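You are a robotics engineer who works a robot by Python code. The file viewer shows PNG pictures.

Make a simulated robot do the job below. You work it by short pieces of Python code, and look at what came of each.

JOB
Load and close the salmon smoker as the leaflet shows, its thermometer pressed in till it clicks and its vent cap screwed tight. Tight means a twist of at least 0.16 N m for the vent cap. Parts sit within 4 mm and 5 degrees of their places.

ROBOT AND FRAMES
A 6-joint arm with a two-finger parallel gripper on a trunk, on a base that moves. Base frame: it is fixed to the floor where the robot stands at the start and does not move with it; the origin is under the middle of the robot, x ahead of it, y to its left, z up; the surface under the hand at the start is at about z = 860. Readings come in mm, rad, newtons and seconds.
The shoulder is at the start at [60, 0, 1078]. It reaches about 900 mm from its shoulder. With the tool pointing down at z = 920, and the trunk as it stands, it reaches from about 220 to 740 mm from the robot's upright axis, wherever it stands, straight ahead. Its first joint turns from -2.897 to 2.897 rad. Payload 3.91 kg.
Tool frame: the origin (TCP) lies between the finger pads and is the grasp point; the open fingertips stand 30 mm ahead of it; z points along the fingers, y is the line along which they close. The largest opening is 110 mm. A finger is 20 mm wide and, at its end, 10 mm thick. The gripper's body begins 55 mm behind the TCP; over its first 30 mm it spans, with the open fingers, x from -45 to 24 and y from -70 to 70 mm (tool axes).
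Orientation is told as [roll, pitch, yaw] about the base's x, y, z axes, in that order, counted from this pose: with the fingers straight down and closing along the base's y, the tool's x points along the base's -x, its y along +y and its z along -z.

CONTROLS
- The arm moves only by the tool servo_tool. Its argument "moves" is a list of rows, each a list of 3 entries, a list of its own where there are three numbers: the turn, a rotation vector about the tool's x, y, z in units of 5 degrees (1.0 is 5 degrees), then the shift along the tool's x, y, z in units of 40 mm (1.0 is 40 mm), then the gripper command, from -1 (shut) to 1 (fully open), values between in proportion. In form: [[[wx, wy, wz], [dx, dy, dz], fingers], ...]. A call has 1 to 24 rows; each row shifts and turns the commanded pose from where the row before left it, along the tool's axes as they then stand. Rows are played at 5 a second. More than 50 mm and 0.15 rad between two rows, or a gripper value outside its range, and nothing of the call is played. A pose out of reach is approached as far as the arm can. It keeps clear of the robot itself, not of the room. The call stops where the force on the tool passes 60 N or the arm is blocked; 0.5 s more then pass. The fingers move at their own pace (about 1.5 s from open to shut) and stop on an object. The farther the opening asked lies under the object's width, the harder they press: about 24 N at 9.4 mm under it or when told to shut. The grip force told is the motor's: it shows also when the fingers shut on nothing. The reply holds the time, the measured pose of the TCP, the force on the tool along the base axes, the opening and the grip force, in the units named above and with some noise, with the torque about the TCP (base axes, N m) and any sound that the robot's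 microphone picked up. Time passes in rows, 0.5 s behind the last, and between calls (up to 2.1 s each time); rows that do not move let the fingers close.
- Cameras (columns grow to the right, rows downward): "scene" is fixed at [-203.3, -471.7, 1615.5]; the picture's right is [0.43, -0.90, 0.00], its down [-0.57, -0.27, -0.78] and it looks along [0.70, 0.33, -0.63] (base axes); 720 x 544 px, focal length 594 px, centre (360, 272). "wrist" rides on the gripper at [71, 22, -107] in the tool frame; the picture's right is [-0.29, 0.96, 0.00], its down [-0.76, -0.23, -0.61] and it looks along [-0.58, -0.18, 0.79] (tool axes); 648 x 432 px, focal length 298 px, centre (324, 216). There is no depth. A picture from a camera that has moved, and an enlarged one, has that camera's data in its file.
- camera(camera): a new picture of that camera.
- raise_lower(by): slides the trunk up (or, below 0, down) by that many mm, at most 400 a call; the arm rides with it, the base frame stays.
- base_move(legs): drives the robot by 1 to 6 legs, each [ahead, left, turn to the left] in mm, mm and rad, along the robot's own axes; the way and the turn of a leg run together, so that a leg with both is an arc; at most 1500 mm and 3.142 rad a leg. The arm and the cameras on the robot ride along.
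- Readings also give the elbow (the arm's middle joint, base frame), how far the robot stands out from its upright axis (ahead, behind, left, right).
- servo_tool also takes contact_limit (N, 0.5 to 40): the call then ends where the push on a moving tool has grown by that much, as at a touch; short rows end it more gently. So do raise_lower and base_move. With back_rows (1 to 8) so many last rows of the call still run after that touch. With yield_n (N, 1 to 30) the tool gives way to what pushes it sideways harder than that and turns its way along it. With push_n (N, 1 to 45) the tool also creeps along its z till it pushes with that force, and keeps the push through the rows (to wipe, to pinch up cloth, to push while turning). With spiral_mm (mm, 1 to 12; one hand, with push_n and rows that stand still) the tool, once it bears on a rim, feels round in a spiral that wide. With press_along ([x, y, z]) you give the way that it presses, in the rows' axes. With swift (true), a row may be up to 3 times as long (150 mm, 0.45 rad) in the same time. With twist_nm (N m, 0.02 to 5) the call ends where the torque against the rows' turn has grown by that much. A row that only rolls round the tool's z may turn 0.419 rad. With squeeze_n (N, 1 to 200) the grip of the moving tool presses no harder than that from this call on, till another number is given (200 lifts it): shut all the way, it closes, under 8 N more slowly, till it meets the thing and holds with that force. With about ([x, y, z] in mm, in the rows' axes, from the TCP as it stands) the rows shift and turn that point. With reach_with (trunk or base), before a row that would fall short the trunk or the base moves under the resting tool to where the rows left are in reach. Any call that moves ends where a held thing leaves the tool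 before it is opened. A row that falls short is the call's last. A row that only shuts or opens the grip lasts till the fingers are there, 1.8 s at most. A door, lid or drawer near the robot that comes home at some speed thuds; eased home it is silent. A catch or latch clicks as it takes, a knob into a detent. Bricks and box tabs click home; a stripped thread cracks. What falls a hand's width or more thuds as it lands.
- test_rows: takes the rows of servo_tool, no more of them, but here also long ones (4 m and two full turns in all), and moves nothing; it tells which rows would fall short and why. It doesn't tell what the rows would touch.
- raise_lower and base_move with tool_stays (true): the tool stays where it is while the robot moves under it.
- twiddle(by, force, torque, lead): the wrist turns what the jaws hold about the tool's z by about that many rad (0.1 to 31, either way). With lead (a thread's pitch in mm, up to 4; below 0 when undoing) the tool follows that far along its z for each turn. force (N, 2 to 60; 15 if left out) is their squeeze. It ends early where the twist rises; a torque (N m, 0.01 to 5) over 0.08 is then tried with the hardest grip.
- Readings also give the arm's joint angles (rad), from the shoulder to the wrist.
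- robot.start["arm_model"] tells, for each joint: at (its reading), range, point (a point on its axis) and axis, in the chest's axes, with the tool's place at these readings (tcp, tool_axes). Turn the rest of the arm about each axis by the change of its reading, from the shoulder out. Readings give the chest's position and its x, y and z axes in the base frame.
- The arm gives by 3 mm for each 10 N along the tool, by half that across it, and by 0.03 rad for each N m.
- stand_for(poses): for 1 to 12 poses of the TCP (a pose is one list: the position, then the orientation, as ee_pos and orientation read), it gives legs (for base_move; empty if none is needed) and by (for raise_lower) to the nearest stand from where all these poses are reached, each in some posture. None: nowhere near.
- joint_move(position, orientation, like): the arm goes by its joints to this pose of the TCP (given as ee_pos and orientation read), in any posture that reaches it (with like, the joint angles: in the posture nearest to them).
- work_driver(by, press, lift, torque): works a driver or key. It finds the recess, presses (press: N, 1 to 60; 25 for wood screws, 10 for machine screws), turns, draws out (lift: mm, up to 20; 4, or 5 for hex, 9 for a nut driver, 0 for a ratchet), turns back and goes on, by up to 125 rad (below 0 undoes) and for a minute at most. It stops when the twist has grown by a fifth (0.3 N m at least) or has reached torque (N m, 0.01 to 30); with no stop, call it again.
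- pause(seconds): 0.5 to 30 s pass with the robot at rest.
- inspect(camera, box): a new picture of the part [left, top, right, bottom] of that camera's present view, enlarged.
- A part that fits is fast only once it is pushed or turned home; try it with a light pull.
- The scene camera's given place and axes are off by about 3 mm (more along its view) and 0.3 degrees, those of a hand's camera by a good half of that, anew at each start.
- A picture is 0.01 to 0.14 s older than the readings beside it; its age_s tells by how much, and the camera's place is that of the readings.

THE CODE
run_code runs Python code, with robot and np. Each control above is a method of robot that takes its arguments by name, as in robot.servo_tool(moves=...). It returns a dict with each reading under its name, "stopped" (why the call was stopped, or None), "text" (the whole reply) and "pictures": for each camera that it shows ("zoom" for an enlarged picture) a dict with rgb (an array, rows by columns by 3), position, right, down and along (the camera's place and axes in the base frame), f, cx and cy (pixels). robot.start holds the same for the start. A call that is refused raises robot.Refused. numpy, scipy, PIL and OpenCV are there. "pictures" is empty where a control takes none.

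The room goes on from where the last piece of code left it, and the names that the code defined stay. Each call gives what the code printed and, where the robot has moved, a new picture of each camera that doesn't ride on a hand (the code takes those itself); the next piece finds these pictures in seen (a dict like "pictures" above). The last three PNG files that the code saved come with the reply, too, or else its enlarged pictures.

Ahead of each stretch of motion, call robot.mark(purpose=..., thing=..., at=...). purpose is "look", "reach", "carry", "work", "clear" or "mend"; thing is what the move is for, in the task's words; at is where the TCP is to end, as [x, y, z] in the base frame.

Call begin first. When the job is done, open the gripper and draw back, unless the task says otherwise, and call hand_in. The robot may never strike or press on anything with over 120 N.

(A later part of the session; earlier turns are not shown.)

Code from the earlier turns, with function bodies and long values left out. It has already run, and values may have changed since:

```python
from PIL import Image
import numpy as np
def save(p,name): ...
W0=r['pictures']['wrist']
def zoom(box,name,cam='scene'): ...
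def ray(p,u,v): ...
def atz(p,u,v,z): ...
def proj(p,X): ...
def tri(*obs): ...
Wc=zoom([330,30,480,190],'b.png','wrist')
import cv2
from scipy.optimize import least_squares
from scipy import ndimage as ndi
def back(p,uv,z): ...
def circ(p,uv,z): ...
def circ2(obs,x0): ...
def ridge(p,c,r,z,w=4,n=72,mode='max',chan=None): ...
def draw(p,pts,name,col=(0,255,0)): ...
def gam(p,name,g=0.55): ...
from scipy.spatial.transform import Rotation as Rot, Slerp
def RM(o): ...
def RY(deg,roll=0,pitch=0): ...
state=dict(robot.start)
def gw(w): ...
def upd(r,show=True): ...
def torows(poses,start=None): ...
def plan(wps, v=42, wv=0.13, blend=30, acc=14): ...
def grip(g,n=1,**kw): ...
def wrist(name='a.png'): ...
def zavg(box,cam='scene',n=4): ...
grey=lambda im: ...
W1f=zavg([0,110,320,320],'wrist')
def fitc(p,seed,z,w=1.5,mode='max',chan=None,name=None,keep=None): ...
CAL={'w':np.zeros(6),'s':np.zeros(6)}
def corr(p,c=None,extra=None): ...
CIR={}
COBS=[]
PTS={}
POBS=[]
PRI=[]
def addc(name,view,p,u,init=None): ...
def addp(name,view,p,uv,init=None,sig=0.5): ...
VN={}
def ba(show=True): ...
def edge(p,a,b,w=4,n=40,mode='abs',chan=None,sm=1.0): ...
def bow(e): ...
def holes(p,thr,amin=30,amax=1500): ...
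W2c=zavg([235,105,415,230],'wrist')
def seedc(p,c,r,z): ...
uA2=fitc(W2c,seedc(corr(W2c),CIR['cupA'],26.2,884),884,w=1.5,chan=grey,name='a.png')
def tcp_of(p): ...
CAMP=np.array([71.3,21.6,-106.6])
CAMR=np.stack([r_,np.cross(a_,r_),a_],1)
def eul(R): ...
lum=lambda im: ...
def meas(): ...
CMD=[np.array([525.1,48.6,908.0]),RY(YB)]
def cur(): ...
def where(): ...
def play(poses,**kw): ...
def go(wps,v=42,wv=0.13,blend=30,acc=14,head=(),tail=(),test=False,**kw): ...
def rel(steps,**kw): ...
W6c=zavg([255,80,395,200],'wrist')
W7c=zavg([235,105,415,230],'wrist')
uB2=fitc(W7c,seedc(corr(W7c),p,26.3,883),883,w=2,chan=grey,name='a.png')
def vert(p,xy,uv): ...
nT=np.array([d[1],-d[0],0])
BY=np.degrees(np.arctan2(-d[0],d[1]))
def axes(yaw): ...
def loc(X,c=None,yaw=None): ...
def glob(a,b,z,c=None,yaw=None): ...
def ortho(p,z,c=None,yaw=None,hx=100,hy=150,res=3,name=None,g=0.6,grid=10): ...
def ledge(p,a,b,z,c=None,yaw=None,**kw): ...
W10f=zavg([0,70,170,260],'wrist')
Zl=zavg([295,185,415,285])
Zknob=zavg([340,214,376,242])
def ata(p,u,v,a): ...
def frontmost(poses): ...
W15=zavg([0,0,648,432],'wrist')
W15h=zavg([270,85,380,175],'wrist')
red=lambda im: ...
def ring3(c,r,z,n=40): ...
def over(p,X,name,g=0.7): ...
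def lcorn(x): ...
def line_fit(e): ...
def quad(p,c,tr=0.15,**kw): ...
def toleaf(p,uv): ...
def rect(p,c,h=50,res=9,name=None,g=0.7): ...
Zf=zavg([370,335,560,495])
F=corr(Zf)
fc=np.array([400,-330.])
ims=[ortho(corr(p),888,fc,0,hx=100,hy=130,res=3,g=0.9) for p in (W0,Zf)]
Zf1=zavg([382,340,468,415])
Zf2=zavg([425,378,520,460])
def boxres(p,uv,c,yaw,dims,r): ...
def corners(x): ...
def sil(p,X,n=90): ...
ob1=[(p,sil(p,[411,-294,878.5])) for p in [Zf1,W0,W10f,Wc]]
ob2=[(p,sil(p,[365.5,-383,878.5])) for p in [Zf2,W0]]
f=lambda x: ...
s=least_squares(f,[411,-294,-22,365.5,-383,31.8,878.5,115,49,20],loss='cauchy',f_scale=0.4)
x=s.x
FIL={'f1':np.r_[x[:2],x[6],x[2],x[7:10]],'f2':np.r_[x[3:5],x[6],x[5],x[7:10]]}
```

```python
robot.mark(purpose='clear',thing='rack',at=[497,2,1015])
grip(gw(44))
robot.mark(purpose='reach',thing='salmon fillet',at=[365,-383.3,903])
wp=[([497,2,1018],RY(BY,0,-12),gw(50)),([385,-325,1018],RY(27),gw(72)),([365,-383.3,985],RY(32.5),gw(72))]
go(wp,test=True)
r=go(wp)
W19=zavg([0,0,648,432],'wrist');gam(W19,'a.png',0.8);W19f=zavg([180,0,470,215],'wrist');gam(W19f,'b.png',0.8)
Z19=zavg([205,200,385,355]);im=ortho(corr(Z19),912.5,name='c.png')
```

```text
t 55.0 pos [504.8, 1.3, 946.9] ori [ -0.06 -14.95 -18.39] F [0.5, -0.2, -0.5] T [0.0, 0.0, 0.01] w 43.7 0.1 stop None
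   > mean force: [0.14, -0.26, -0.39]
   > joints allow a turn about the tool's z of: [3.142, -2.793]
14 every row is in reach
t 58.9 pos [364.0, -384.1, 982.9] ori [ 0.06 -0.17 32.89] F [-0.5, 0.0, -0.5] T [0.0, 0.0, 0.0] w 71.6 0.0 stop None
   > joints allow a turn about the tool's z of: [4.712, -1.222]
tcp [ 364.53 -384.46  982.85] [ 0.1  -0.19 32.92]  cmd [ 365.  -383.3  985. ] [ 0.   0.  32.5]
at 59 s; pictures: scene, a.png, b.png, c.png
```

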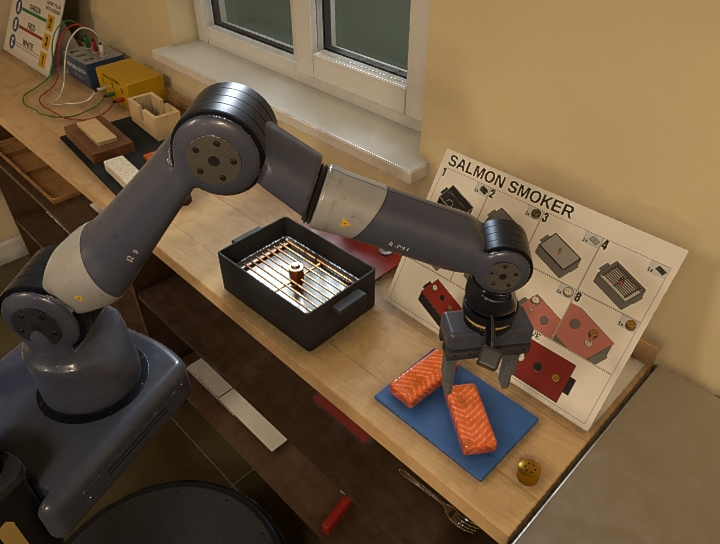

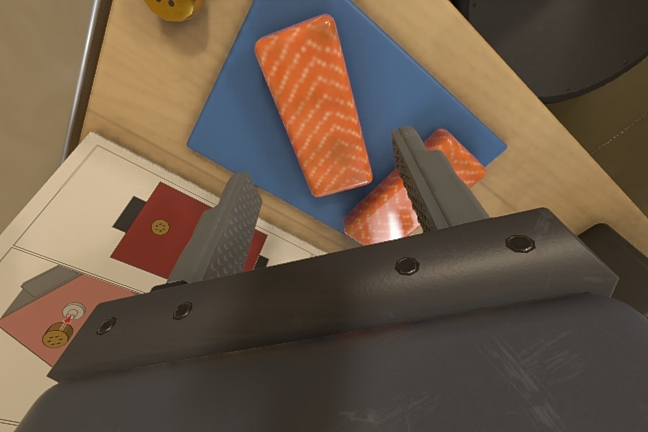

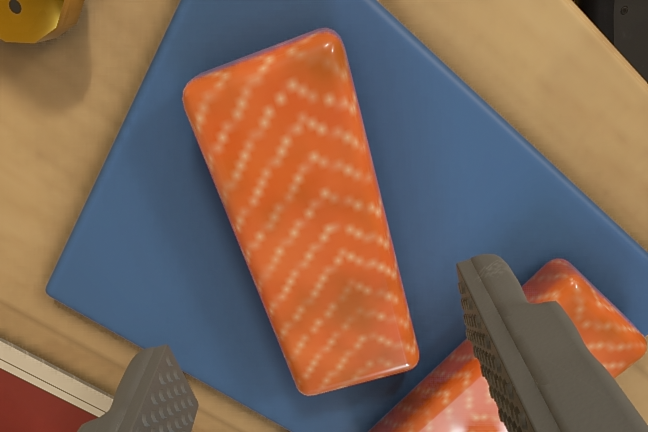

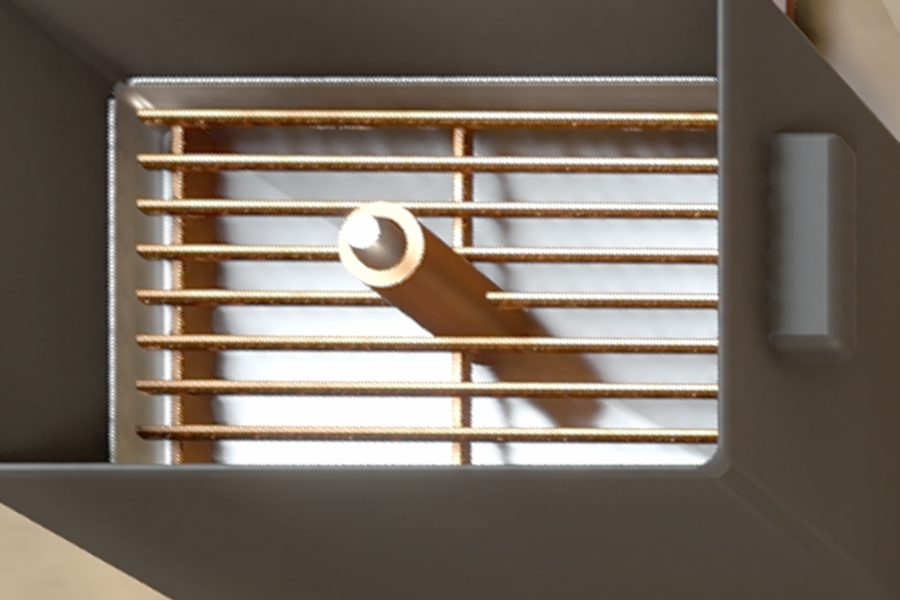

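```python
rb=lambda im:im[...,0]-im[...,2]
def rectfit(p,cs,z,**kw):
    q=quad(p,cs,**kw);Q=back(corr(p),q,z)
    return Q.mean(0),[round(float(np.linalg.norm(Q[i]-Q[i-1])),1) for i in range(4)],[round(float(np.degrees(np.arctan2(*(Q[i]-Q[i-1])[1::-1]))),1) for i in range(4)]
for z in (884,887,890): print(rectfit(W19f,[(178,84),(338,23),(421,366),(301,398)],z,w=6,chan=rb))
print('dark spot/top pattern height by correlation')
for z in range(884,896):
    a=ortho(corr(W19f),z,[365,-383.3],32.5,hx=45,hy=17,g=1)[...,1].astype(float);b=ortho(corr(Zf2),z,[365,-383.3],32.5,hx=45,hy=17,g=1)[...,1].astype(float)
    print(z,round(np.corrcoef(a.ravel(),b.ravel())[0,1],2),end='; ')
print('board',tri((corr(W19f),46,291),(F,612,285)))
im=ortho(corr(W19f),888,[365,-383.3],32.5,hx=70,hy=70,res=5,name='a.png',g=.9)
W19l=zavg([0,255,130,375],'wrist')
```

```text
(array([ 365.13, -385.44,  884.  ]), [118.3, 51.0, 118.6, 50.7], [-146.4, 123.6, 33.5, -56.8])
(array([ 364.06, -385.73,  887.  ]), [116.5, 50.2, 116.8, 49.9], [-146.4, 123.6, 33.5, -56.8])
(array([ 362.99, -386.02,  890.  ]), [114.8, 49.5, 115.1, 49.2], [-146.4, 123.6, 33.5, -56.8])
dark spot/top pattern height by correlation
884 -0.34; 885 -0.34; 886 -0.33; 887 -0.3; 888 -0.25; 889 -0.18; 890 -0.1; 891 -0.03; 892 0.04; 893 0.07; 894 0.07; 895 0.06; board (array([ 413.86, -479.37,  873.29]), [0.6, 0.6])
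at 59 s; pictures: a.png
```

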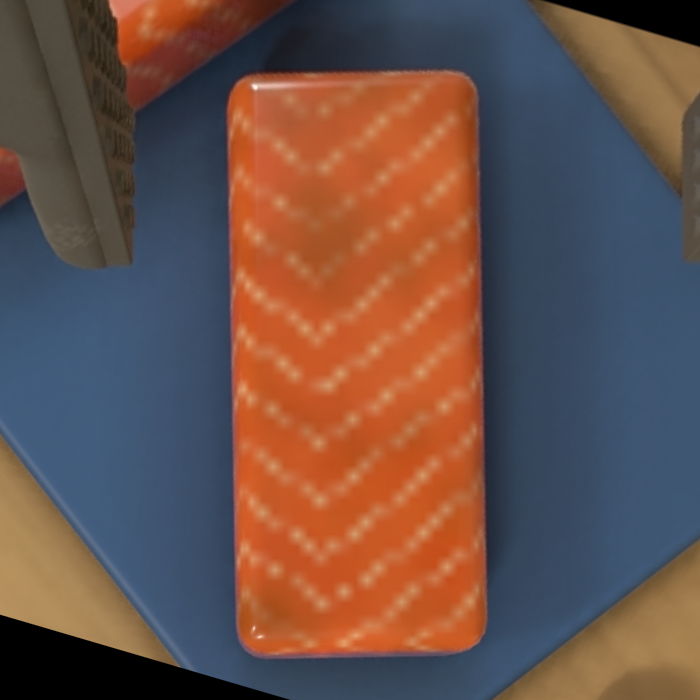

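```python
def match(pa,pb,X,h=14,srch=10,res=4):
    a=ortho(corr(pa),X[2],X,33.5,hx=h,hy=h,res=res,g=1)[...,1].astype(np.float32);b=ortho(corr(pb),X[2],X,33.5,hx=h+srch,hy=h+srch,res=res,g=1)[...,1].astype(np.float32)
    hp=lambda m:ndi.gaussian_filter(m,1.5)-ndi.gaussian_filter(m,14)
    m=cv2.matchTemplate(hp(b),hp(a),cv2.TM_CCOEFF_NORMED);i,j=np.unravel_index(m.argmax(),m.shape)
    da,db=srch-i/res,srch-j/res
    return proj(corr(pb),glob(da,db,X[2],X,33.5)),(da,db,round(float(m.max()),2))
for k,a in enumerate((-36,0,36)):
    X=glob(a,0,890,[363,-386],33.5)
    print(a,[(n,match(W19f,p,X)[1]) for n,p in(('s',Zf2),('0',W0),('1',W1f))])
ims=[ortho(corr(p),890,[363,-386],33.5,hx=70,hy=35,res=4,g=.9) for p in (W19f,Zf2,W0,W1f)]
Image.fromarray(np.hstack(ims)).save('a.png')
```

```text
-36 [('s', (np.float64(3.25), np.float64(1.5), 0.99)), ('0', (np.float64(0.5), np.float64(1.25), 0.98)), ('1', (np.float64(-2.0), np.float64(-2.5), 0.99))]
0 [('s', (np.float64(2.75), np.float64(1.5), 0.99)), ('0', (np.float64(0.0), np.float64(1.25), 0.98)), ('1', (np.float64(-2.0), np.float64(-2.5), 1.0))]
36 [('s', (np.float64(2.25), np.float64(1.5), 0.98)), ('0', (np.float64(-0.25), np.float64(1.0), 0.97)), ('1', (np.float64(-2.0), np.float64(-2.5), 0.66))]
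at 59 s; pictures: a.png
```

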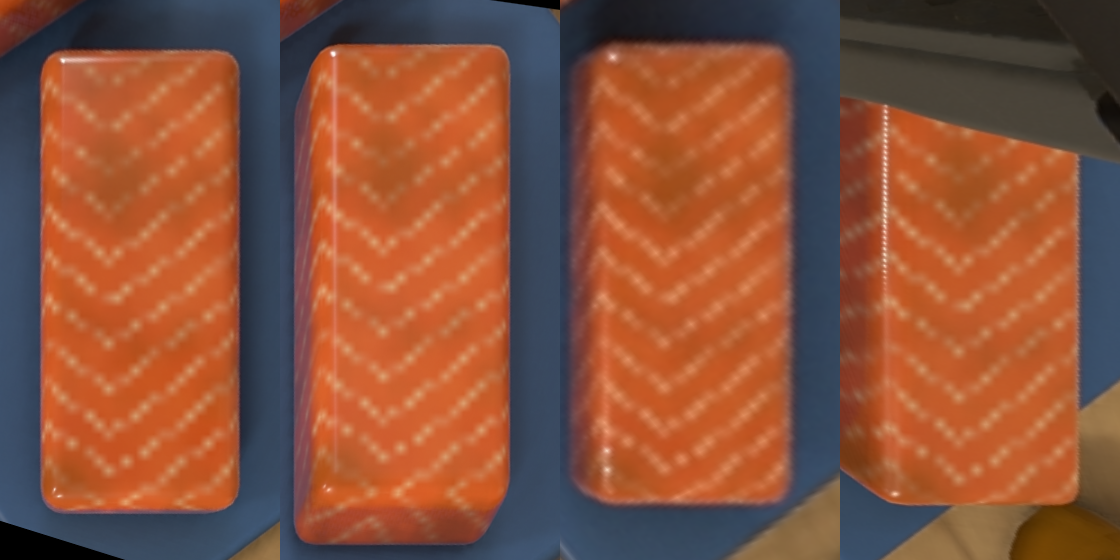

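```python
for k,a in enumerate((-36,0,36)):
    X=glob(a,0,890,[363,-386],33.5)
    addp('f2_%d'%k,'19',W19f,proj(corr(W19f),X),X,0.2)
    for n,p in(('s',Zf2),('0',W0),('1',W1f)):
        uv,q=match(W19f,p,X)
        if q[2]>.9: addp('f2_%d'%k,n,p,uv,sig=0.3)
def ba(show=True,vs_=0.6):
    cn=list(CIR);pn=list(PTS);vs=sorted({o[1] for o in COBS+POBS if o[1]!='s'})
    x0=np.concatenate([CAL['w'],CAL['s']]+[CIR[k] for k in cn]+[PTS[k] for k in pn]+[VN.get(v,np.zeros(6)) for v in vs])
    def un(x):
        c={'w':x[:6],'s':x[6:12]};i=12
        C={k:x[i+4*j:i+4*j+4] for j,k in enumerate(cn)};i+=4*len(cn)
        P={k:x[i+3*j:i+3*j+3] for j,k in enumerate(pn)};i+=3*len(pn)
        V={k:x[i+6*j:i+6*j+6] for j,k in enumerate(vs)}
        return c,C,P,V
    def f(x):
        c,C,P,V=un(x)
        r=[c['w']/[1.5,1.5,2,.17,.17,.17],c['s']/[3,3,5,.3,.3,.3]]+[V[v]/[vs_,vs_,vs_,.05,.05,.05] for v in vs]
        for n,v,p,u in COBS:
            q=corr(p,c,V.get(v));k=C[n]
            e=np.linalg.norm(back(q,u,k[2])[:,:2]-k[:2],axis=1)-k[3]
            if v=='s': e=e-e.mean()*0.8
            r.append(e/(0.3 if v=='s' else 0.1)*np.sqrt(3/len(u)))
        for n,v,p,uv,sg in POBS:
            q=corr(p,c,V.get(v)); r.append((proj(q,P[n])-uv)*((P[n]-q['position'])@q['along'])/q['f']/sg)
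        for g in PRI: r.append(np.atleast_1d(g(C,P,c)))
        return np.concatenate(r)
    s=least_squares(f,x0); c,C,P,V=un(s.x); CAL.update(c);CIR.update(C);PTS.update(P);VN.update(V)
    if show: print('cost',s.cost,CAL,CIR,PTS,{k:v[:3] for k,v in V.items()},sep='\n')
# round things held in the jaws lie on the tool's y = 0
def inhand(p,u,z,c):
    q,R=tcp_of(p);k,_=circ(corr(p,c),u[::6],z);return (R.T@(np.array([k[0],k[1],z])-q))[1]/0.35
PRI.append(lambda C,P,c:[inhand(W2c,uA2,883,c),inhand(W7c,uB2,883,c)])
ba()
def rectfit(p,cs,z,view=None,**kw):
    q=quad(p,cs,**kw);Q=back(corr(p,None,VN.get(view)),q,z)
    return Q.mean(0),[round(float(np.linalg.norm(Q[i]-Q[i-1])),1) for i in range(4)],[round(float(np.degrees(np.arctan2(*(Q[i]-Q[i-1])[1::-1]))),1) for i in range(4)]
print(rectfit(W19f,[(178,84),(338,23),(421,366),(301,398)],890.5,'19',w=6,chan=rb))
print('board',tri((corr(W19f,None,VN['19']),46,291),(corr(Zf),612,285),(corr(W0),202,161.5)))
```

```text
cost
17.657560303268948
{'w': array([ 1.12,  1.  ,  0.72, -0.04,  0.04, -0.05]), 's': array([ 0.46,  1.  , -5.05, -0.09, -0.13, -0.1 ])}
{'cupA': array([ 381.82, -195.74,  882.46,   26.35]), 'cupB': array([ 489.76, -214.86,  882.51,   26.36]), 'ringN': array([495.2 , -51.  , 873.85,  27.92]), 'ringF': array([527.87,  47.73, 873.91,  27.93]), 'cupA2': array([ 381.4 , -197.65,  882.46,   26.35]), 'hub': array([830.62, 229.74, 897.18,   8.9 ])}
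{'cap': array([ 318.84, -487.38,  882.06]), 'post': array([615.68, 269.66, 907.38]), 'dial': array([687.82, 410.95, 907.39]), 'boss': array([753.33,  47.63, 886.44]), 'f2_0': array([ 334.51, -404.43,  892.71]), 'f2_1': array([ 363.93, -384.93,  892.81]), 'f2_2': array([ 393.53, -365.43,  892.71])}
{'0': array([-0.58,  0.1 , -0.35]), '1': array([ 0.51, -0.33,  0.37]), '11': array([0.01, 0.07, 0.01]), '15': array([-0.02, -0.23, -0.07]), '19': array([ 0.43, -0.  ,  0.07]), '2': array([ 0.  ,  0.02, -0.03]), '3': array([-0.17,  0.38,  0.32]), '6': array([ 0.05,  0.13, -0.25])}
(array([ 364.79, -384.75,  890.5 ]), [114.1, 49.2, 114.4, 48.9], [-146.4, 123.5, 33.5, -56.8])
board (array([ 421.09, -480.7 ,  865.78]), [0.6, 0.2, 0.5])
at 59 s; pictures: none, as the robot has not moved
```

```python
Wg=zavg([185,160,305,285],'wrist');p,R=tcp_of(Wg);wd=state['grip_width']
OLD={'w':np.array([0.83,-0.52,-1.32,-0.02,0.06,-0.07]),'s':np.array([-0.39,1.42,-6.07,-0.1,-0.2,-0.08])}
def padview(Wg,wd,c,res=12):
    p,R=tcp_of(Wg);xx,zz=np.meshgrid(-18+(np.arange(36*res)+.5)/res,-25+(np.arange(62*res)+.5)/res)
    X=p+np.dstack([xx,np.full_like(xx,-wd/2),zz])@R.T;uv=proj(corr(Wg,c),X).astype(np.float32)-.5
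    im=cv2.remap(np.asarray(Wg['rgb'],np.float32),uv[...,0],uv[...,1],cv2.INTER_CUBIC);im=(255*(im.clip(0,255)/160).clip(0,1)**.8).astype(np.uint8)
    for x in(-10,0,10): im[::6,int((x+18)*res)]=(0,255,0)
    im[int(55*res),::6]=(0,255,0);return im
Image.fromarray(np.hstack([padview(Wg,wd,OLD),padview(Wg,wd,CAL)])).save('a.png');gam(Wg,'b.png',0.7)
```

```text
at 59 s; pictures: a.png, b.png
```

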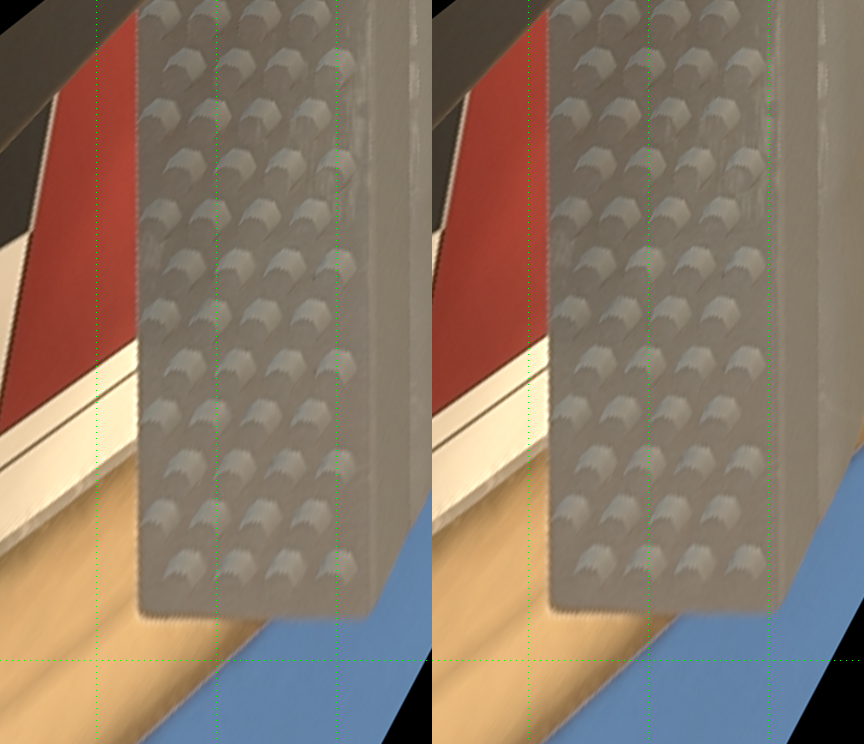

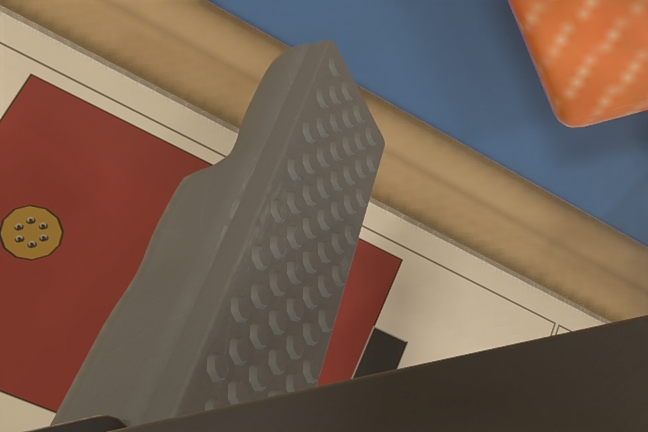

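```python
def toolcam(p):
    q=dict(p);q['position']=CAMP.copy();q['right'],q['down'],q['along']=CAMR.T;return q
FOB=[(toolcam(Wg),(331,40.5),1,-1,71.6),(toolcam(Wg),(385.5,143),-1,-1,71.6),(toolcam(W19f),(456,262),1,1,71.6),(toolcam(Wc),(398,240),1,1,109.9),(toolcam(Wc),(406,342),-1,1,109.9),(toolcam(W15h),(522,252),1,1,48.7),(toolcam(W6c),(539,189),1,1,65.7)]
PTS['pad']=np.array([9.9,1.2,29.5])
def padres(C,P,c):
    h,t,z=P['pad'];out=[(z-29.7)/1.0]
    for q,uv,sx,sy,w in FOB: out+=list((proj(corr(q,c),[sx*h,sy*(w/2+t),z])-uv)*150/q['f']/0.25)
    return out
PRI.append(padres);ba();print(np.array(padres(CIR,PTS,CAL)))
BC=(CIR['ringN'][:2]+CIR['ringF'][:2])/2;d=CIR['ringF'][:2]-CIR['ringN'][:2];BY=np.degrees(np.arctan2(-d[0],d[1]));print(BC,BY)
f2=rectfit(W19f,[(178,84),(338,23),(421,366),(301,398)],PTS['f2_1'][2]-2.2,'19',w=6,chan=rb);print(f2)
print('fillet bottom',vert(corr(Zf2),glob(-56,0,0,f2[0],33.5),(405,499)))
```

```text
cost
19.685166467192538
{'w': array([ 1.2 ,  0.69,  1.02, -0.03,  0.03, -0.03]), 's': array([ 0.33,  1.23, -4.93, -0.1 , -0.13, -0.07])}
{'cupA': array([ 381.77, -195.61,  881.97,   26.35]), 'cupB': array([ 489.71, -214.77,  882.01,   26.37]), 'ringN': array([495.2 , -50.89, 873.39,  27.93]), 'ringF': array([527.91,  47.84, 873.45,  27.93]), 'cupA2': array([ 381.4 , -197.55,  881.96,   26.35]), 'hub': array([830.75, 229.79, 896.71,   8.9 ])}
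{'cap': array([ 318.68, -487.29,  881.51]), 'post': array([615.72, 269.75, 907.01]), 'dial': array([687.87, 410.96, 907.08]), 'boss': array([753.39,  47.69, 885.93]), 'f2_0': array([ 334.39, -404.33,  892.18]), 'f2_1': array([ 363.82, -384.83,  892.28]), 'f2_2': array([ 393.43, -365.34,  892.18]), 'pad': array([ 9.83,  1.12, 29.06])}
{'0': array([-0.59,  0.09, -0.36]), '1': array([ 0.51, -0.38,  0.36]), '11': array([0.01, 0.15, 0.03]), '15': array([-0.01, -0.2 , -0.06]), '19': array([ 0.46, -0.03,  0.06]), '2': array([ 0.  ,  0.01, -0.02]), '3': array([-0.13,  0.42,  0.31]), '6': array([ 0.02,  0.1 , -0.24])}
[-0.64  0.1  -1.13 -0.02  0.07 -0.02  0.67 -0.01  0.17  0.29 -0.09  0.88
 -0.03 -0.58 -0.02]
[511.56  -1.52] -18.332587014949027
(array([ 364.64, -384.66,  890.08]), [114.1, 49.2, 114.4, 48.9], [-146.4, 123.5, 33.4, -56.8])
fillet bottom (np.float64(871.7220861262924), array([1.06, 0.23]))
at 59 s; pictures: none, as the robot has not moved
```

```python
CMD[0]=CMD[0]+[-0.3,-0.7,-1.6];CMD[1]=RY(32.7,0.05,-0.1)
robot.mark(purpose='reach',thing='salmon fillet',at=[364.6,-384.7,904.5])
r=go([([364.6,-384.7,904.5],RY(33.5),gw(66))],v=28,acc=10,tail=[-1],squeeze_n=8)
W20=zavg([0,0,648,432],'wrist');W20f=zavg([170,0,480,270],'wrist');gam(W20f,'a.png',0.8);p20,R20=meas()
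```

```text
t 62.1 pos [364.9, -385.5, 905.6] ori [ 0.11  0.11 33.35] F [0.6, -0.2, -0.2] T [-0.02, -0.01, 0.02] w 49.0 6.0 stop None
   > joints allow a turn about the tool's z of: [4.712, -1.222]
tcp [ 365.29 -385.26  905.34] [ 0.15  0.08 33.35]  cmd [ 364.6 -384.7  904.5] [ 0.   0.  33.5]
at 62 s; pictures: scene, a.png
```

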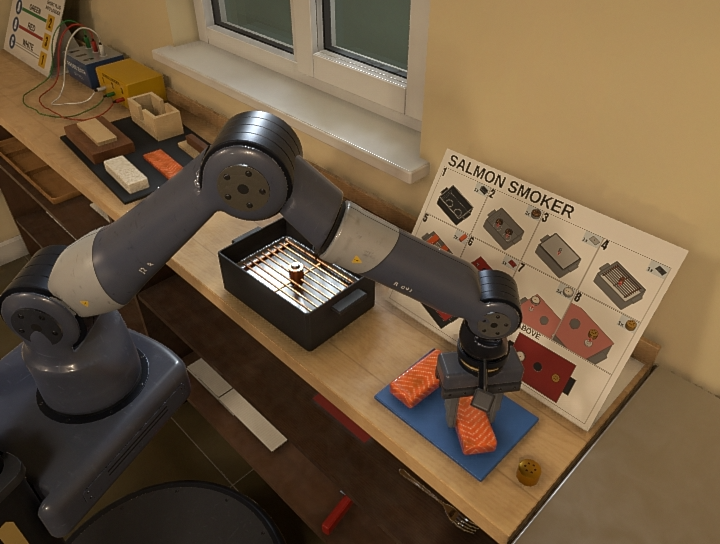

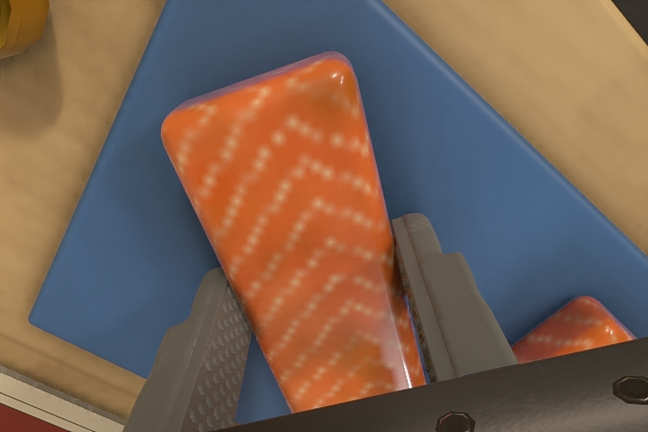

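```python
for k in range(2): print(match(W19f,W20f,PTS['f2_%d'%k],h=12)[1])
D=57.8
t2=glob(0,D,949)
robot.mark(purpose='carry',thing='salmon fillet',at=list(map(float,t2)))
r=go([([368,-378,1025],None,None),([455,-150,1025],RY(0),None),([t2[0],t2[1],1025],RY(BY),None),([t2[0],t2[1],985],None,None)],v=36,acc=9,blend=35)
W21=zavg([0,0,648,432],'wrist');gam(W21,'a.png',0.8);W21f=zavg([170,0,480,270],'wrist');gam(W21f,'b.png',0.8)
Z21=zavg([205,190,385,355]);gam(Z21,'c.png',0.8)
```

```text
(np.float64(1.75), np.float64(0.0), 0.98)
(np.float64(1.75), np.float64(0.0), 0.97)
t 66.8 pos [529.3, 56.0, 986.3] ori [  0.17   0.11 -18.28] F [0.7, 1.5, -0.8] T [0.0, -0.01, -0.04] w 48.8 6.7 stop None
   > joints allow a turn about the tool's z of: [2.967, -2.967]
tcp [530.15  55.43 985.81] [  0.11   0.08 -18.32]  cmd [529.74  53.34 985.  ] [  0.     0.   -18.33]
at 67 s; pictures: scene, a.png, b.png, c.png
```

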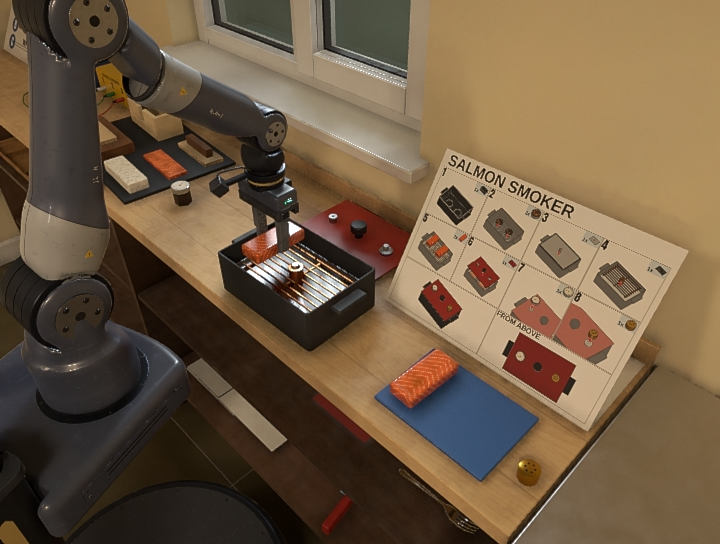

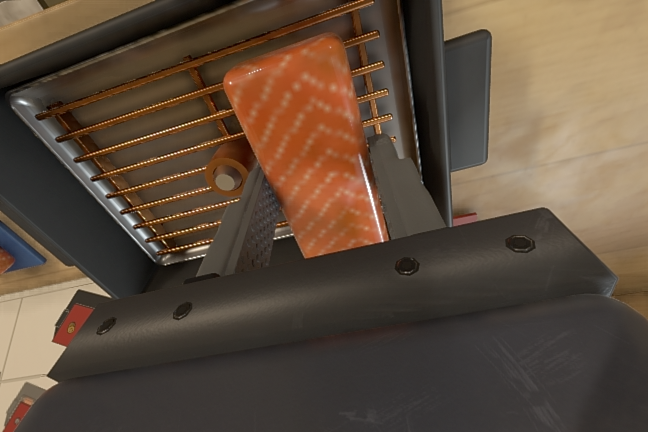

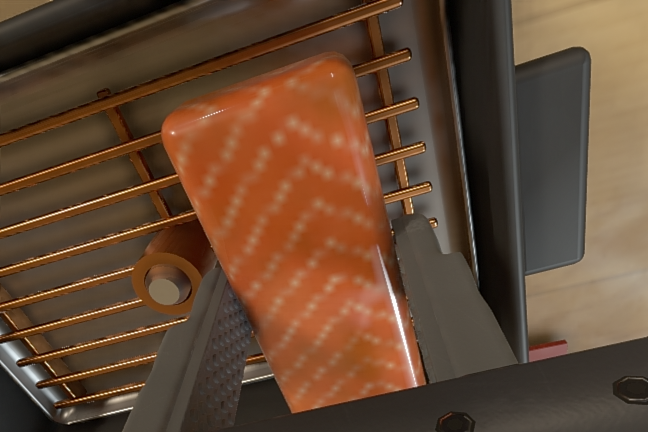

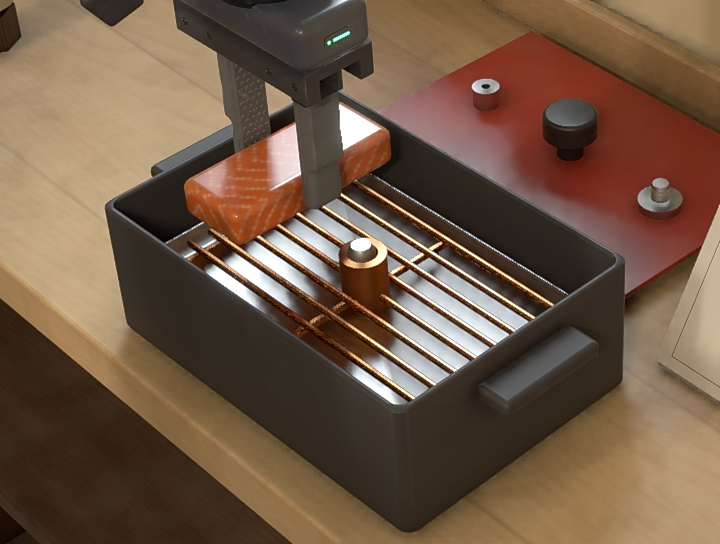

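```python
T19=corr(W19f,None,VN['19']);F2C=f2[0].copy();F2Z=PTS['f2_1'][2]
def fpat(p,c,yaw,z,a0,flip=False,h=12,srch=9,res=4):
    a=ortho(T19,F2Z,glob(a0,0,0,F2C,33.5),33.5,hx=h,hy=h,res=res,g=1)[...,1].astype(np.float32)
    if flip: yaw=yaw+180
    X=glob(a0,0,z,c,yaw);b=ortho(corr(p),z,X,yaw,hx=h+srch,hy=h+srch,res=res,g=1)[...,1].astype(np.float32)
    hp=lambda m:ndi.gaussian_filter(m,1.5)-ndi.gaussian_filter(m,14)
    m=cv2.matchTemplate(hp(b),hp(a),cv2.TM_CCOEFF_NORMED);i,j=np.unravel_index(m.argmax(),m.shape)
    return glob(srch-i/res,srch-j/res,z,c,yaw),round(float(m.max()),2)
p,R=tcp_of(W21f);print('tcp',loc(p),p[2],'view20 z',tcp_of(W20f)[0])
for a0 in(-38,0):
    c,q=fpat(W21f,p,BY,p[2]-13,a0);print('wrist',loc(c),q)
c,q=fpat(Z21,p,BY,985.8-13,-38);print('scene',loc(c),q)
print('post',loc(atz(corr(W21f),164,291,941.2)),loc(atz(corr(Z21),362,243.5,941.2)))
print(ledge(W21f,(512,10),(521,230),950.5,w=4))
```

```text
tcp [ 0.73 59.64] 985.3200110347884 view20 z [ 365.68 -385.02  905.08]
wrist [ 1.73 60.14] 0.98
wrist [ 1.73 59.89] 0.96
scene [ 0.98 60.64] 0.63
post [0.18 0.75] [0.9  0.41]
('b', 123.42, 'mid', 123.54, 'yaw', -0.31, 'sd', 0.02)
at 67 s; pictures: none, as the robot has not moved
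```

```python
ex,ey=axes(BY);d=-1.3*ex-1.6*ey
r=rel([(d[0],d[1],-9),(0,0,-10),(0,0,-10)]+[(0,0,-2.2)]*7,contact_limit=3)
W22f=zavg([130,0,480,270],'wrist');gam(W22f,'a.png',0.8)
p,R=tcp_of(W22f);print('tcp',loc(p),p[2])
for a0 in(-38,0):
    c,q=fpat(W22f,p,BY,p[2]-13,a0);print('wrist',loc(c),q)
Zf1=zavg([382,340,468,415])
for fl in (False,True):
    print([fpat(Zf1,[409,-296],-22.5,F2Z,a0,fl) for a0 in(-38,0,38)])
```

```text
t 69.5 pos [528.3, 52.4, 949.4] ori [  0.17   0.11 -18.28] F [-0.1, -0.5, -1.7] T [-0.01, 0.0, -0.01] w 48.8 6.2 stop stopped in row 8: the force on the tool changed by as much as was asked; the commanded pose now lies on the row's line, as far along as the tool got
   > joints allow a turn about the tool's z of: [2.967, -2.967]
   > stopped in row 8: the force on the tool changed by as much as was asked; the commanded pose now lies on the row's line, as far along as the tool got
tcp [529.13  53.56 949.33] [  0.08   0.11 -18.26]  cmd [529.13  53.56 949.33] [  0.08   0.11 -18.26]
tcp [-0.22 59.17] 949.2583244466728
wrist [ 0.78 59.42] 0.98
wrist [ 0.78 59.42] 0.96
[(array([ 411.03, -289.8 ,  892.28]), 0.52), (array([ 410.89, -289.48,  892.28]), 0.73), (array([ 410.75, -289.15,  892.28]), 0.66)]
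[(array([ 411.13, -296.07,  892.28]), 0.99), (array([ 411.27, -296.4 ,  892.28]), 0.99), (array([ 411.37, -296.17,  892.28]), 0.99)]
at 69 s; pictures: scene, a.png
```

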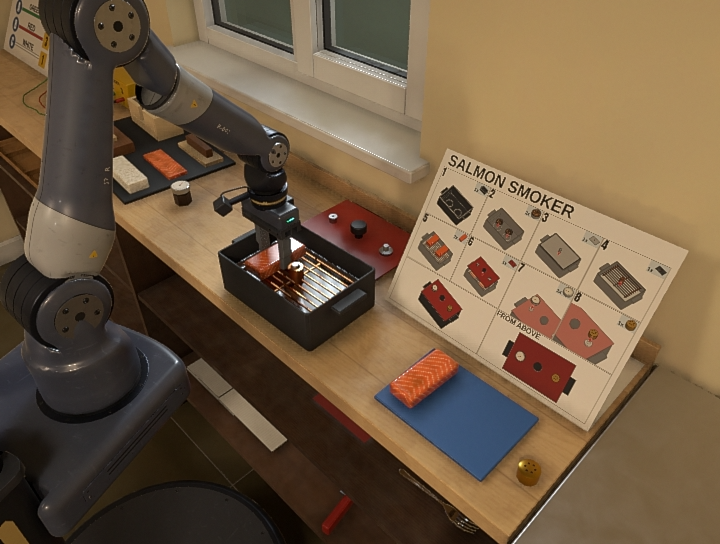

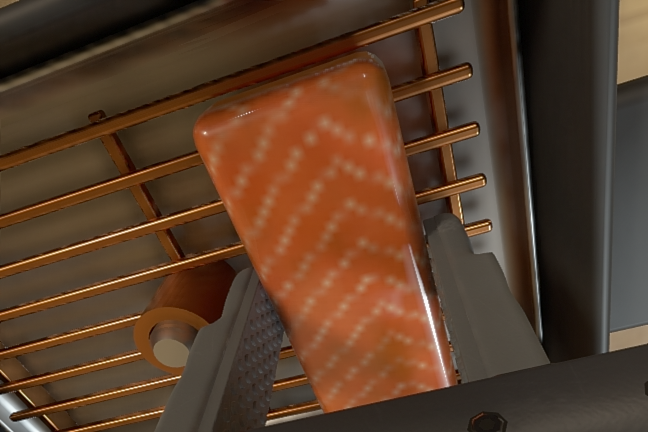

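```python
pp=loc(atz(corr(W22f),171,352,941.2));print('post',pp)
assert abs(59.4-pp[1]-D)<1.6
robot.mark(purpose='clear',thing='salmon fillet',at=[529,53.5,1012])
grip(gw(56))
f1=np.array([411.3,-296.2,904.5])
robot.mark(purpose='reach',thing='second salmon fillet',at=list(map(float,f1)))
r=go([([529.1,53.5,1012],None,None),([425,-245,1012],RY(-22),gw(68)),([f1[0],f1[1],965],RY(-22.5),gw(68))],blend=30)
W23f=zavg([170,0,480,230],'wrist');gam(W23f,'a.png',0.8)
print([fpat(W23f,f1,-22.5,F2Z,a0,True) for a0 in(-38,0,38)],tcp_of(W23f)[0])
Z23=zavg([225,215,345,315]);gam(Z23,'b.png',0.8)
for a0 in(-38,0,38):
    c,q=fpat(Z23,t2,BY,F2Z+43.7,a0);print('scene',loc(c),q)
```

```text
post [-0.1   2.04]
t 70.6 pos [528.6, 53.3, 948.8] ori [  0.06   0.23 -18.28] F [0.5, 0.3, -0.6] T [-0.01, -0.01, -0.05] w 55.9 0.0 stop None
   > mean force: [-0.11, 0.01, -0.03]
   > joints allow a turn about the tool's z of: [2.967, -2.967]
t 73.9 pos [409.5, -296.0, 966.1] ori [  0.11  -0.17 -22.57] F [-0.3, 0.0, -0.3] T [0.02, 0.01, 0.01] w 67.2 0.1 stop None
   > joints allow a turn about the tool's z of: [3.665, -2.269]
tcp [ 409.88 -296.26  965.36] [  0.05  -0.18 -22.5 ]  cmd [ 411.3 -296.2  965. ] [  0.    0.  -22.5]
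[(array([ 411.68, -295.28,  892.28]), 0.98), (array([ 411.91, -295.37,  892.28]), 0.99), (array([ 411.91, -295.37,  892.28]), 0.99)] [ 410.27 -296.53  964.63]
scene [ 0.75 59.05] 0.76
scene [ 0.5  59.05] 0.95
scene [-9.   57.55] 0.1
at 74 s; pictures: scene, a.png, b.png
```

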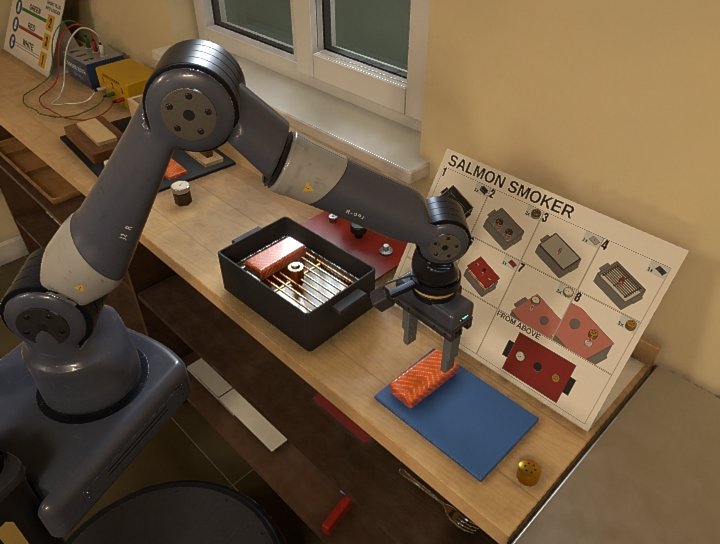

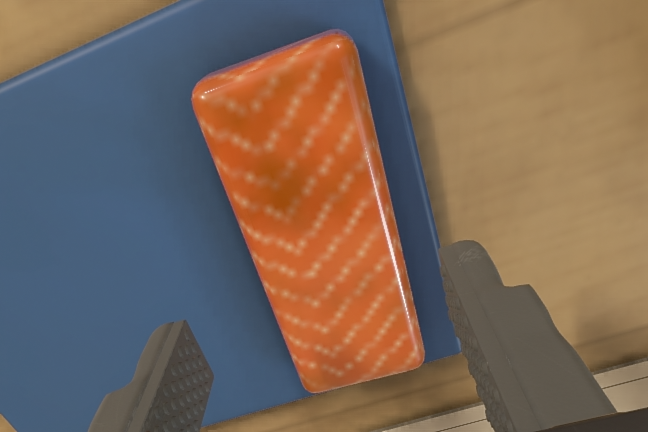

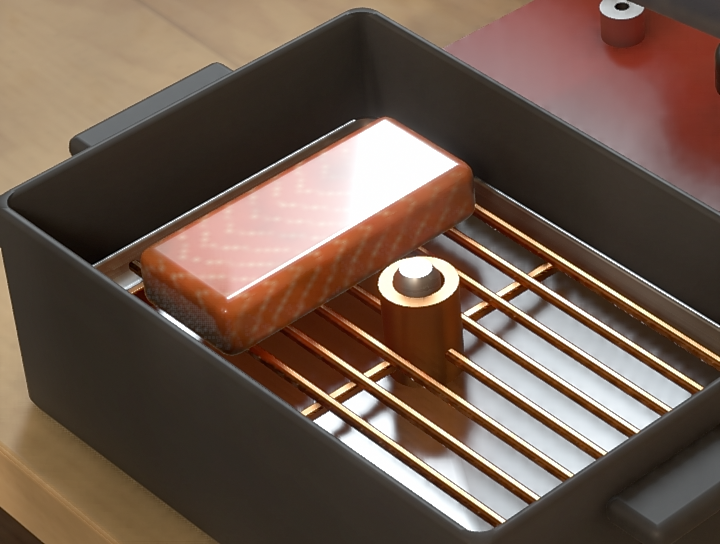

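```python
r=go([([411.8,-295.6,904.5],RY(-22.5),gw(64))],v=26,acc=10,tail=[-1],squeeze_n=8)
assert 47<r['grip_width']<51
zg=meas()[0][2]
t1=glob(0.2,-D+0.3,949)
robot.mark(purpose='carry',thing='second salmon fillet',at=list(map(float,t1)))
r=go([([413,-290,1020],None,None),([t1[0],t1[1],1020],RY(BY),None),([t1[0],t1[1],980],None,None)],v=34,acc=9,blend=30)
W24f=zavg([170,0,520,270],'wrist');gam(W24f,'a.png',0.8)
Z24=zavg([225,215,365,335]);gam(Z24,'b.png',0.8)
p,R=tcp_of(W24f);print('tcp',loc(p),p[2])
for a0 in(38,0):
    c,q=fpat(W24f,p,BY,p[2]-(zg-F2Z),a0,True);print('wrist',loc(c),q)
c,q=fpat(Z24,p,BY,meas()[0][2]-(zg-F2Z),38,True);print('scene',loc(c),q)
```

```text
t 76.8 pos [410.7, -296.5, 905.4] ori [  0.    -0.23 -22.57] F [0.1, -0.5, -1.4] T [-0.03, -0.02, 0.01] w 48.7 6.9 stop None
   > joints allow a turn about the tool's z of: [3.665, -2.269]
tcp [ 410.7  -297.11  905.59] [ -0.01  -0.27 -22.6 ]  cmd [ 411.8 -295.6  904.5] [  0.    0.  -22.5]
t 80.8 pos [493.3, -57.7, 978.8] ori [ -0.34  -0.17 -18.39] F [0.1, 0.0, -2.0] T [0.0, 0.0, -0.01] w 48.7 7.2 stop None
   > joints allow a turn about the tool's z of: [3.142, -2.618]
tcp [493.51 -58.33 978.56] [ -0.37  -0.23 -18.38]  cmd [493.66 -56.17 980.  ] [  0.     0.   -18.33]
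tcp [  1.14 -60.12] 978.3206989711551
wrist [  2.39 -60.62] 0.98
wrist [  2.89 -60.87] 0.98
scene [  9.39 -65.12] 0.24
at 81 s; pictures: scene, a.png, b.png
```

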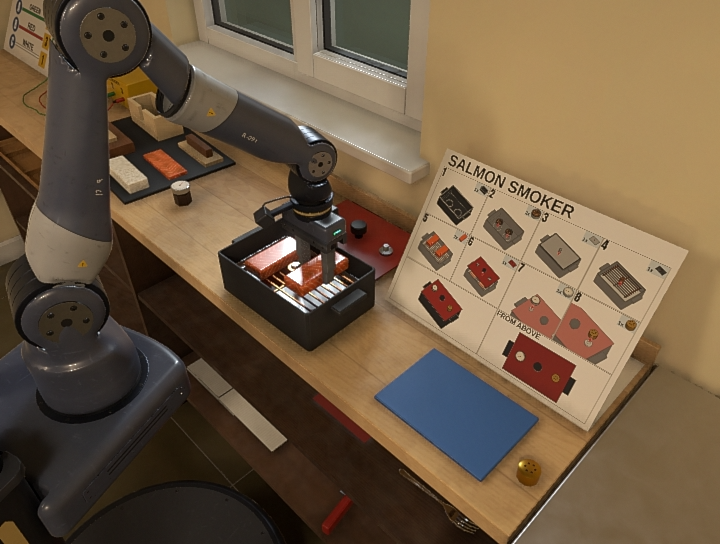

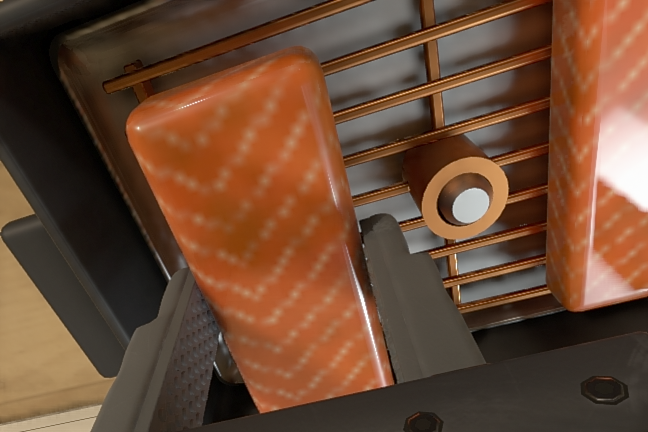

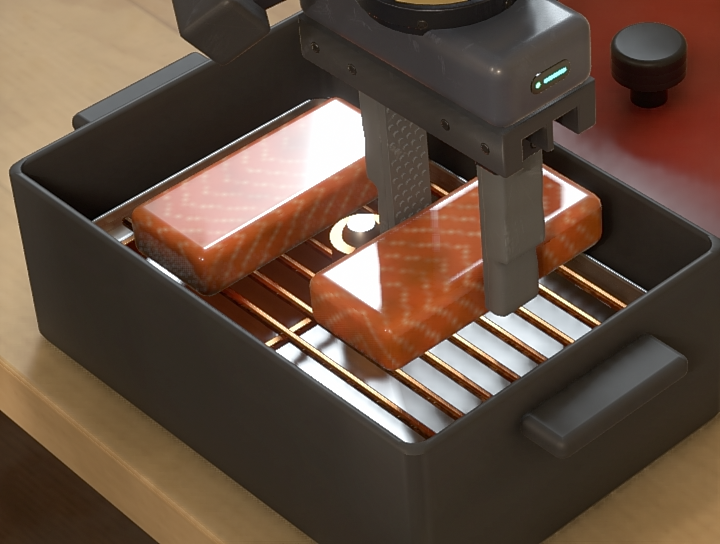

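```python
pp=loc(atz(corr(W24f),471,206,941.2));print('post',pp)
off=np.array([0,-D])-(np.array([2.3,-60.6])-pp);print(off)
d=off[0]*ex+off[1]*ey
r=rel([(d[0],d[1],-8),(0,0,-8),(0,0,-7)]+[(0,0,-2.2)]*7,contact_limit=3)
W25f=zavg([170,0,520,270],'wrist');gam(W25f,'a.png',0.8)
p,R=tcp_of(W25f);print('tcp',loc(p),p[2])
for a0 in(38,0):
    c,q=fpat(W25f,p,BY,p[2]-12.6,a0,True);print('wrist',loc(c),q)
gam(Zknob,'b.png',0.6)
L=corr(Zl);w=corr(W15)
print('lid corners',tri((w,193,215),(L,317,79)),atz(w,24,37,872.5))
kn=atz(corr(Zknob),362,215,903);print(kn)
```

```text
post [ 0.54 -0.69]
[-1.76  2.11]
t 83.3 pos [492.4, -55.5, 948.8] ori [ -0.34  -0.17 -18.39] F [-0.6, -0.2, -1.6] T [0.02, -0.02, 0.02] w 48.7 7.1 stop stopped in row 8: the force on the tool changed by as much as was asked; the commanded pose now lies on the row's line, as far along as the tool got
   > joints allow a turn about the tool's z of: [3.142, -2.618]
   > stopped in row 8: the force on the tool changed by as much as was asked; the commanded pose now lies on the row's line, as far along as the tool got
tcp [492.54 -55.69 948.98] [ -0.35  -0.22 -18.4 ]  cmd [492.54 -55.69 948.98] [ -0.35  -0.22 -18.4 ]
tcp [ -0.81 -57.54] 949.1596664680484
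wrist [  0.44 -58.04] 0.98
wrist [  0.44 -58.04] 0.98
lid corners (array([847.74,  60.2 , 872.12]), [0.3, 0.3]) [689.43 121.2  872.5 ]
[725.85 -26.48 903.  ]
at 83 s; pictures: scene, a.png, b.png
```

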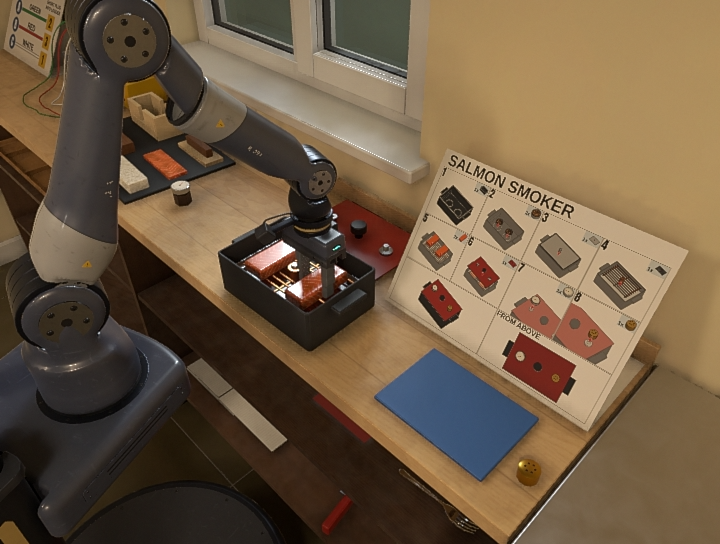

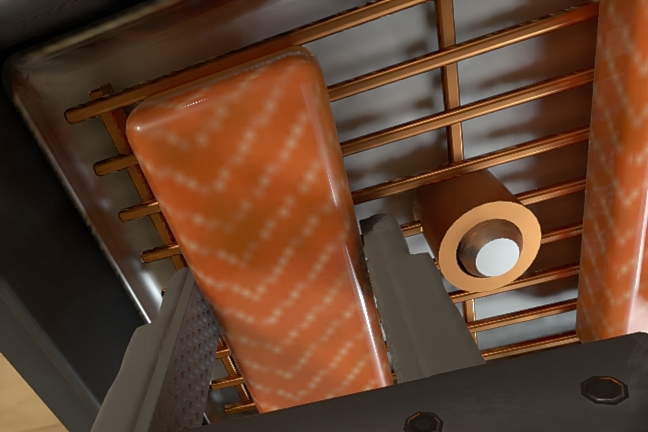

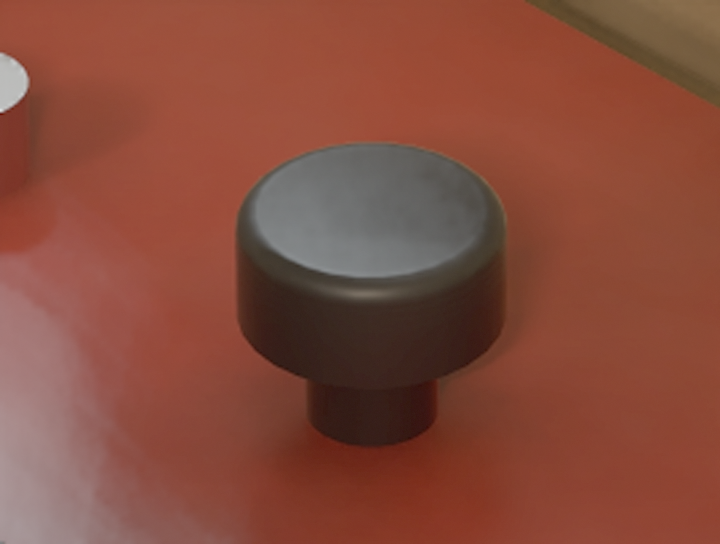

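```python
pp=loc(atz(corr(W25f),497,257.5,941.2));print('post',pp)
kb=atz(corr(Zknob),373,412,872.1);print(kb,vert(corr(Zknob),kb,(371,208)),kb@nT)
robot.mark(purpose='clear',thing='second salmon fillet',at=[492.5,-55.7,1008])
grip(gw(56))
robot.mark(purpose='reach',thing='lid',at=[float(kb[0]),float(kb[1]),909])
r=go([([492.5,-55.7,1008],None,None),([kb[0]-25,kb[1]+5,1008],RY(-21.1),gw(56)),([kb[0]-6,kb[1]+2,975],RY(-21.1),gw(56))],blend=30)
W26=zavg([0,0,648,432],'wrist');gam(W26,'a.png',0.8);W26k=zavg([265,90,385,190],'wrist');gam(W26k,'b.png',0.7)
Z26=zavg([205,200,385,355]);gam(Z26,'c.png',0.8)
for a0 in(-38,0,38):
    c,q=fpat(Z26,t1,BY,F2Z+43.7,a0,True);print('scene',loc(c),q)
```

```text
post [0.68 0.1 ]
[725.07 -28.4  872.1 ] (np.float64(905.1532766265126), array([ 1.36, -0.  ])) 690.1407090076675
t 83.9 pos [492.9, -55.6, 948.4] ori [ -0.34  -0.17 -18.39] F [-0.5, -0.6, 0.3] T [0.01, -0.04, 0.03] w 56.1 0.1 stop None
   > mean force: [-0.13, -0.03, -0.75]
   > joints allow a turn about the tool's z of: [3.142, -2.618]
t 86.9 pos [718.7, -25.4, 974.8] ori [  0.11   0.   -21.08] F [-0.2, 0.0, 0.6] T [-0.03, 0.0, -0.02] w 56.1 0.1 stop None
   > joints allow a turn about the tool's z of: [2.967, -2.967]
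tcp [718.5  -26.1  975.08] [  0.15  -0.01 -21.04]  cmd [719.07 -26.4  975.  ] [  0.    0.  -21.1]
scene [ -0.3 -57. ] 0.57
scene [ -0.05 -57.  ] 0.77
scene [  8.7  -53.25] 0.16
at 87 s; pictures: scene, a.png, b.png, c.png
```

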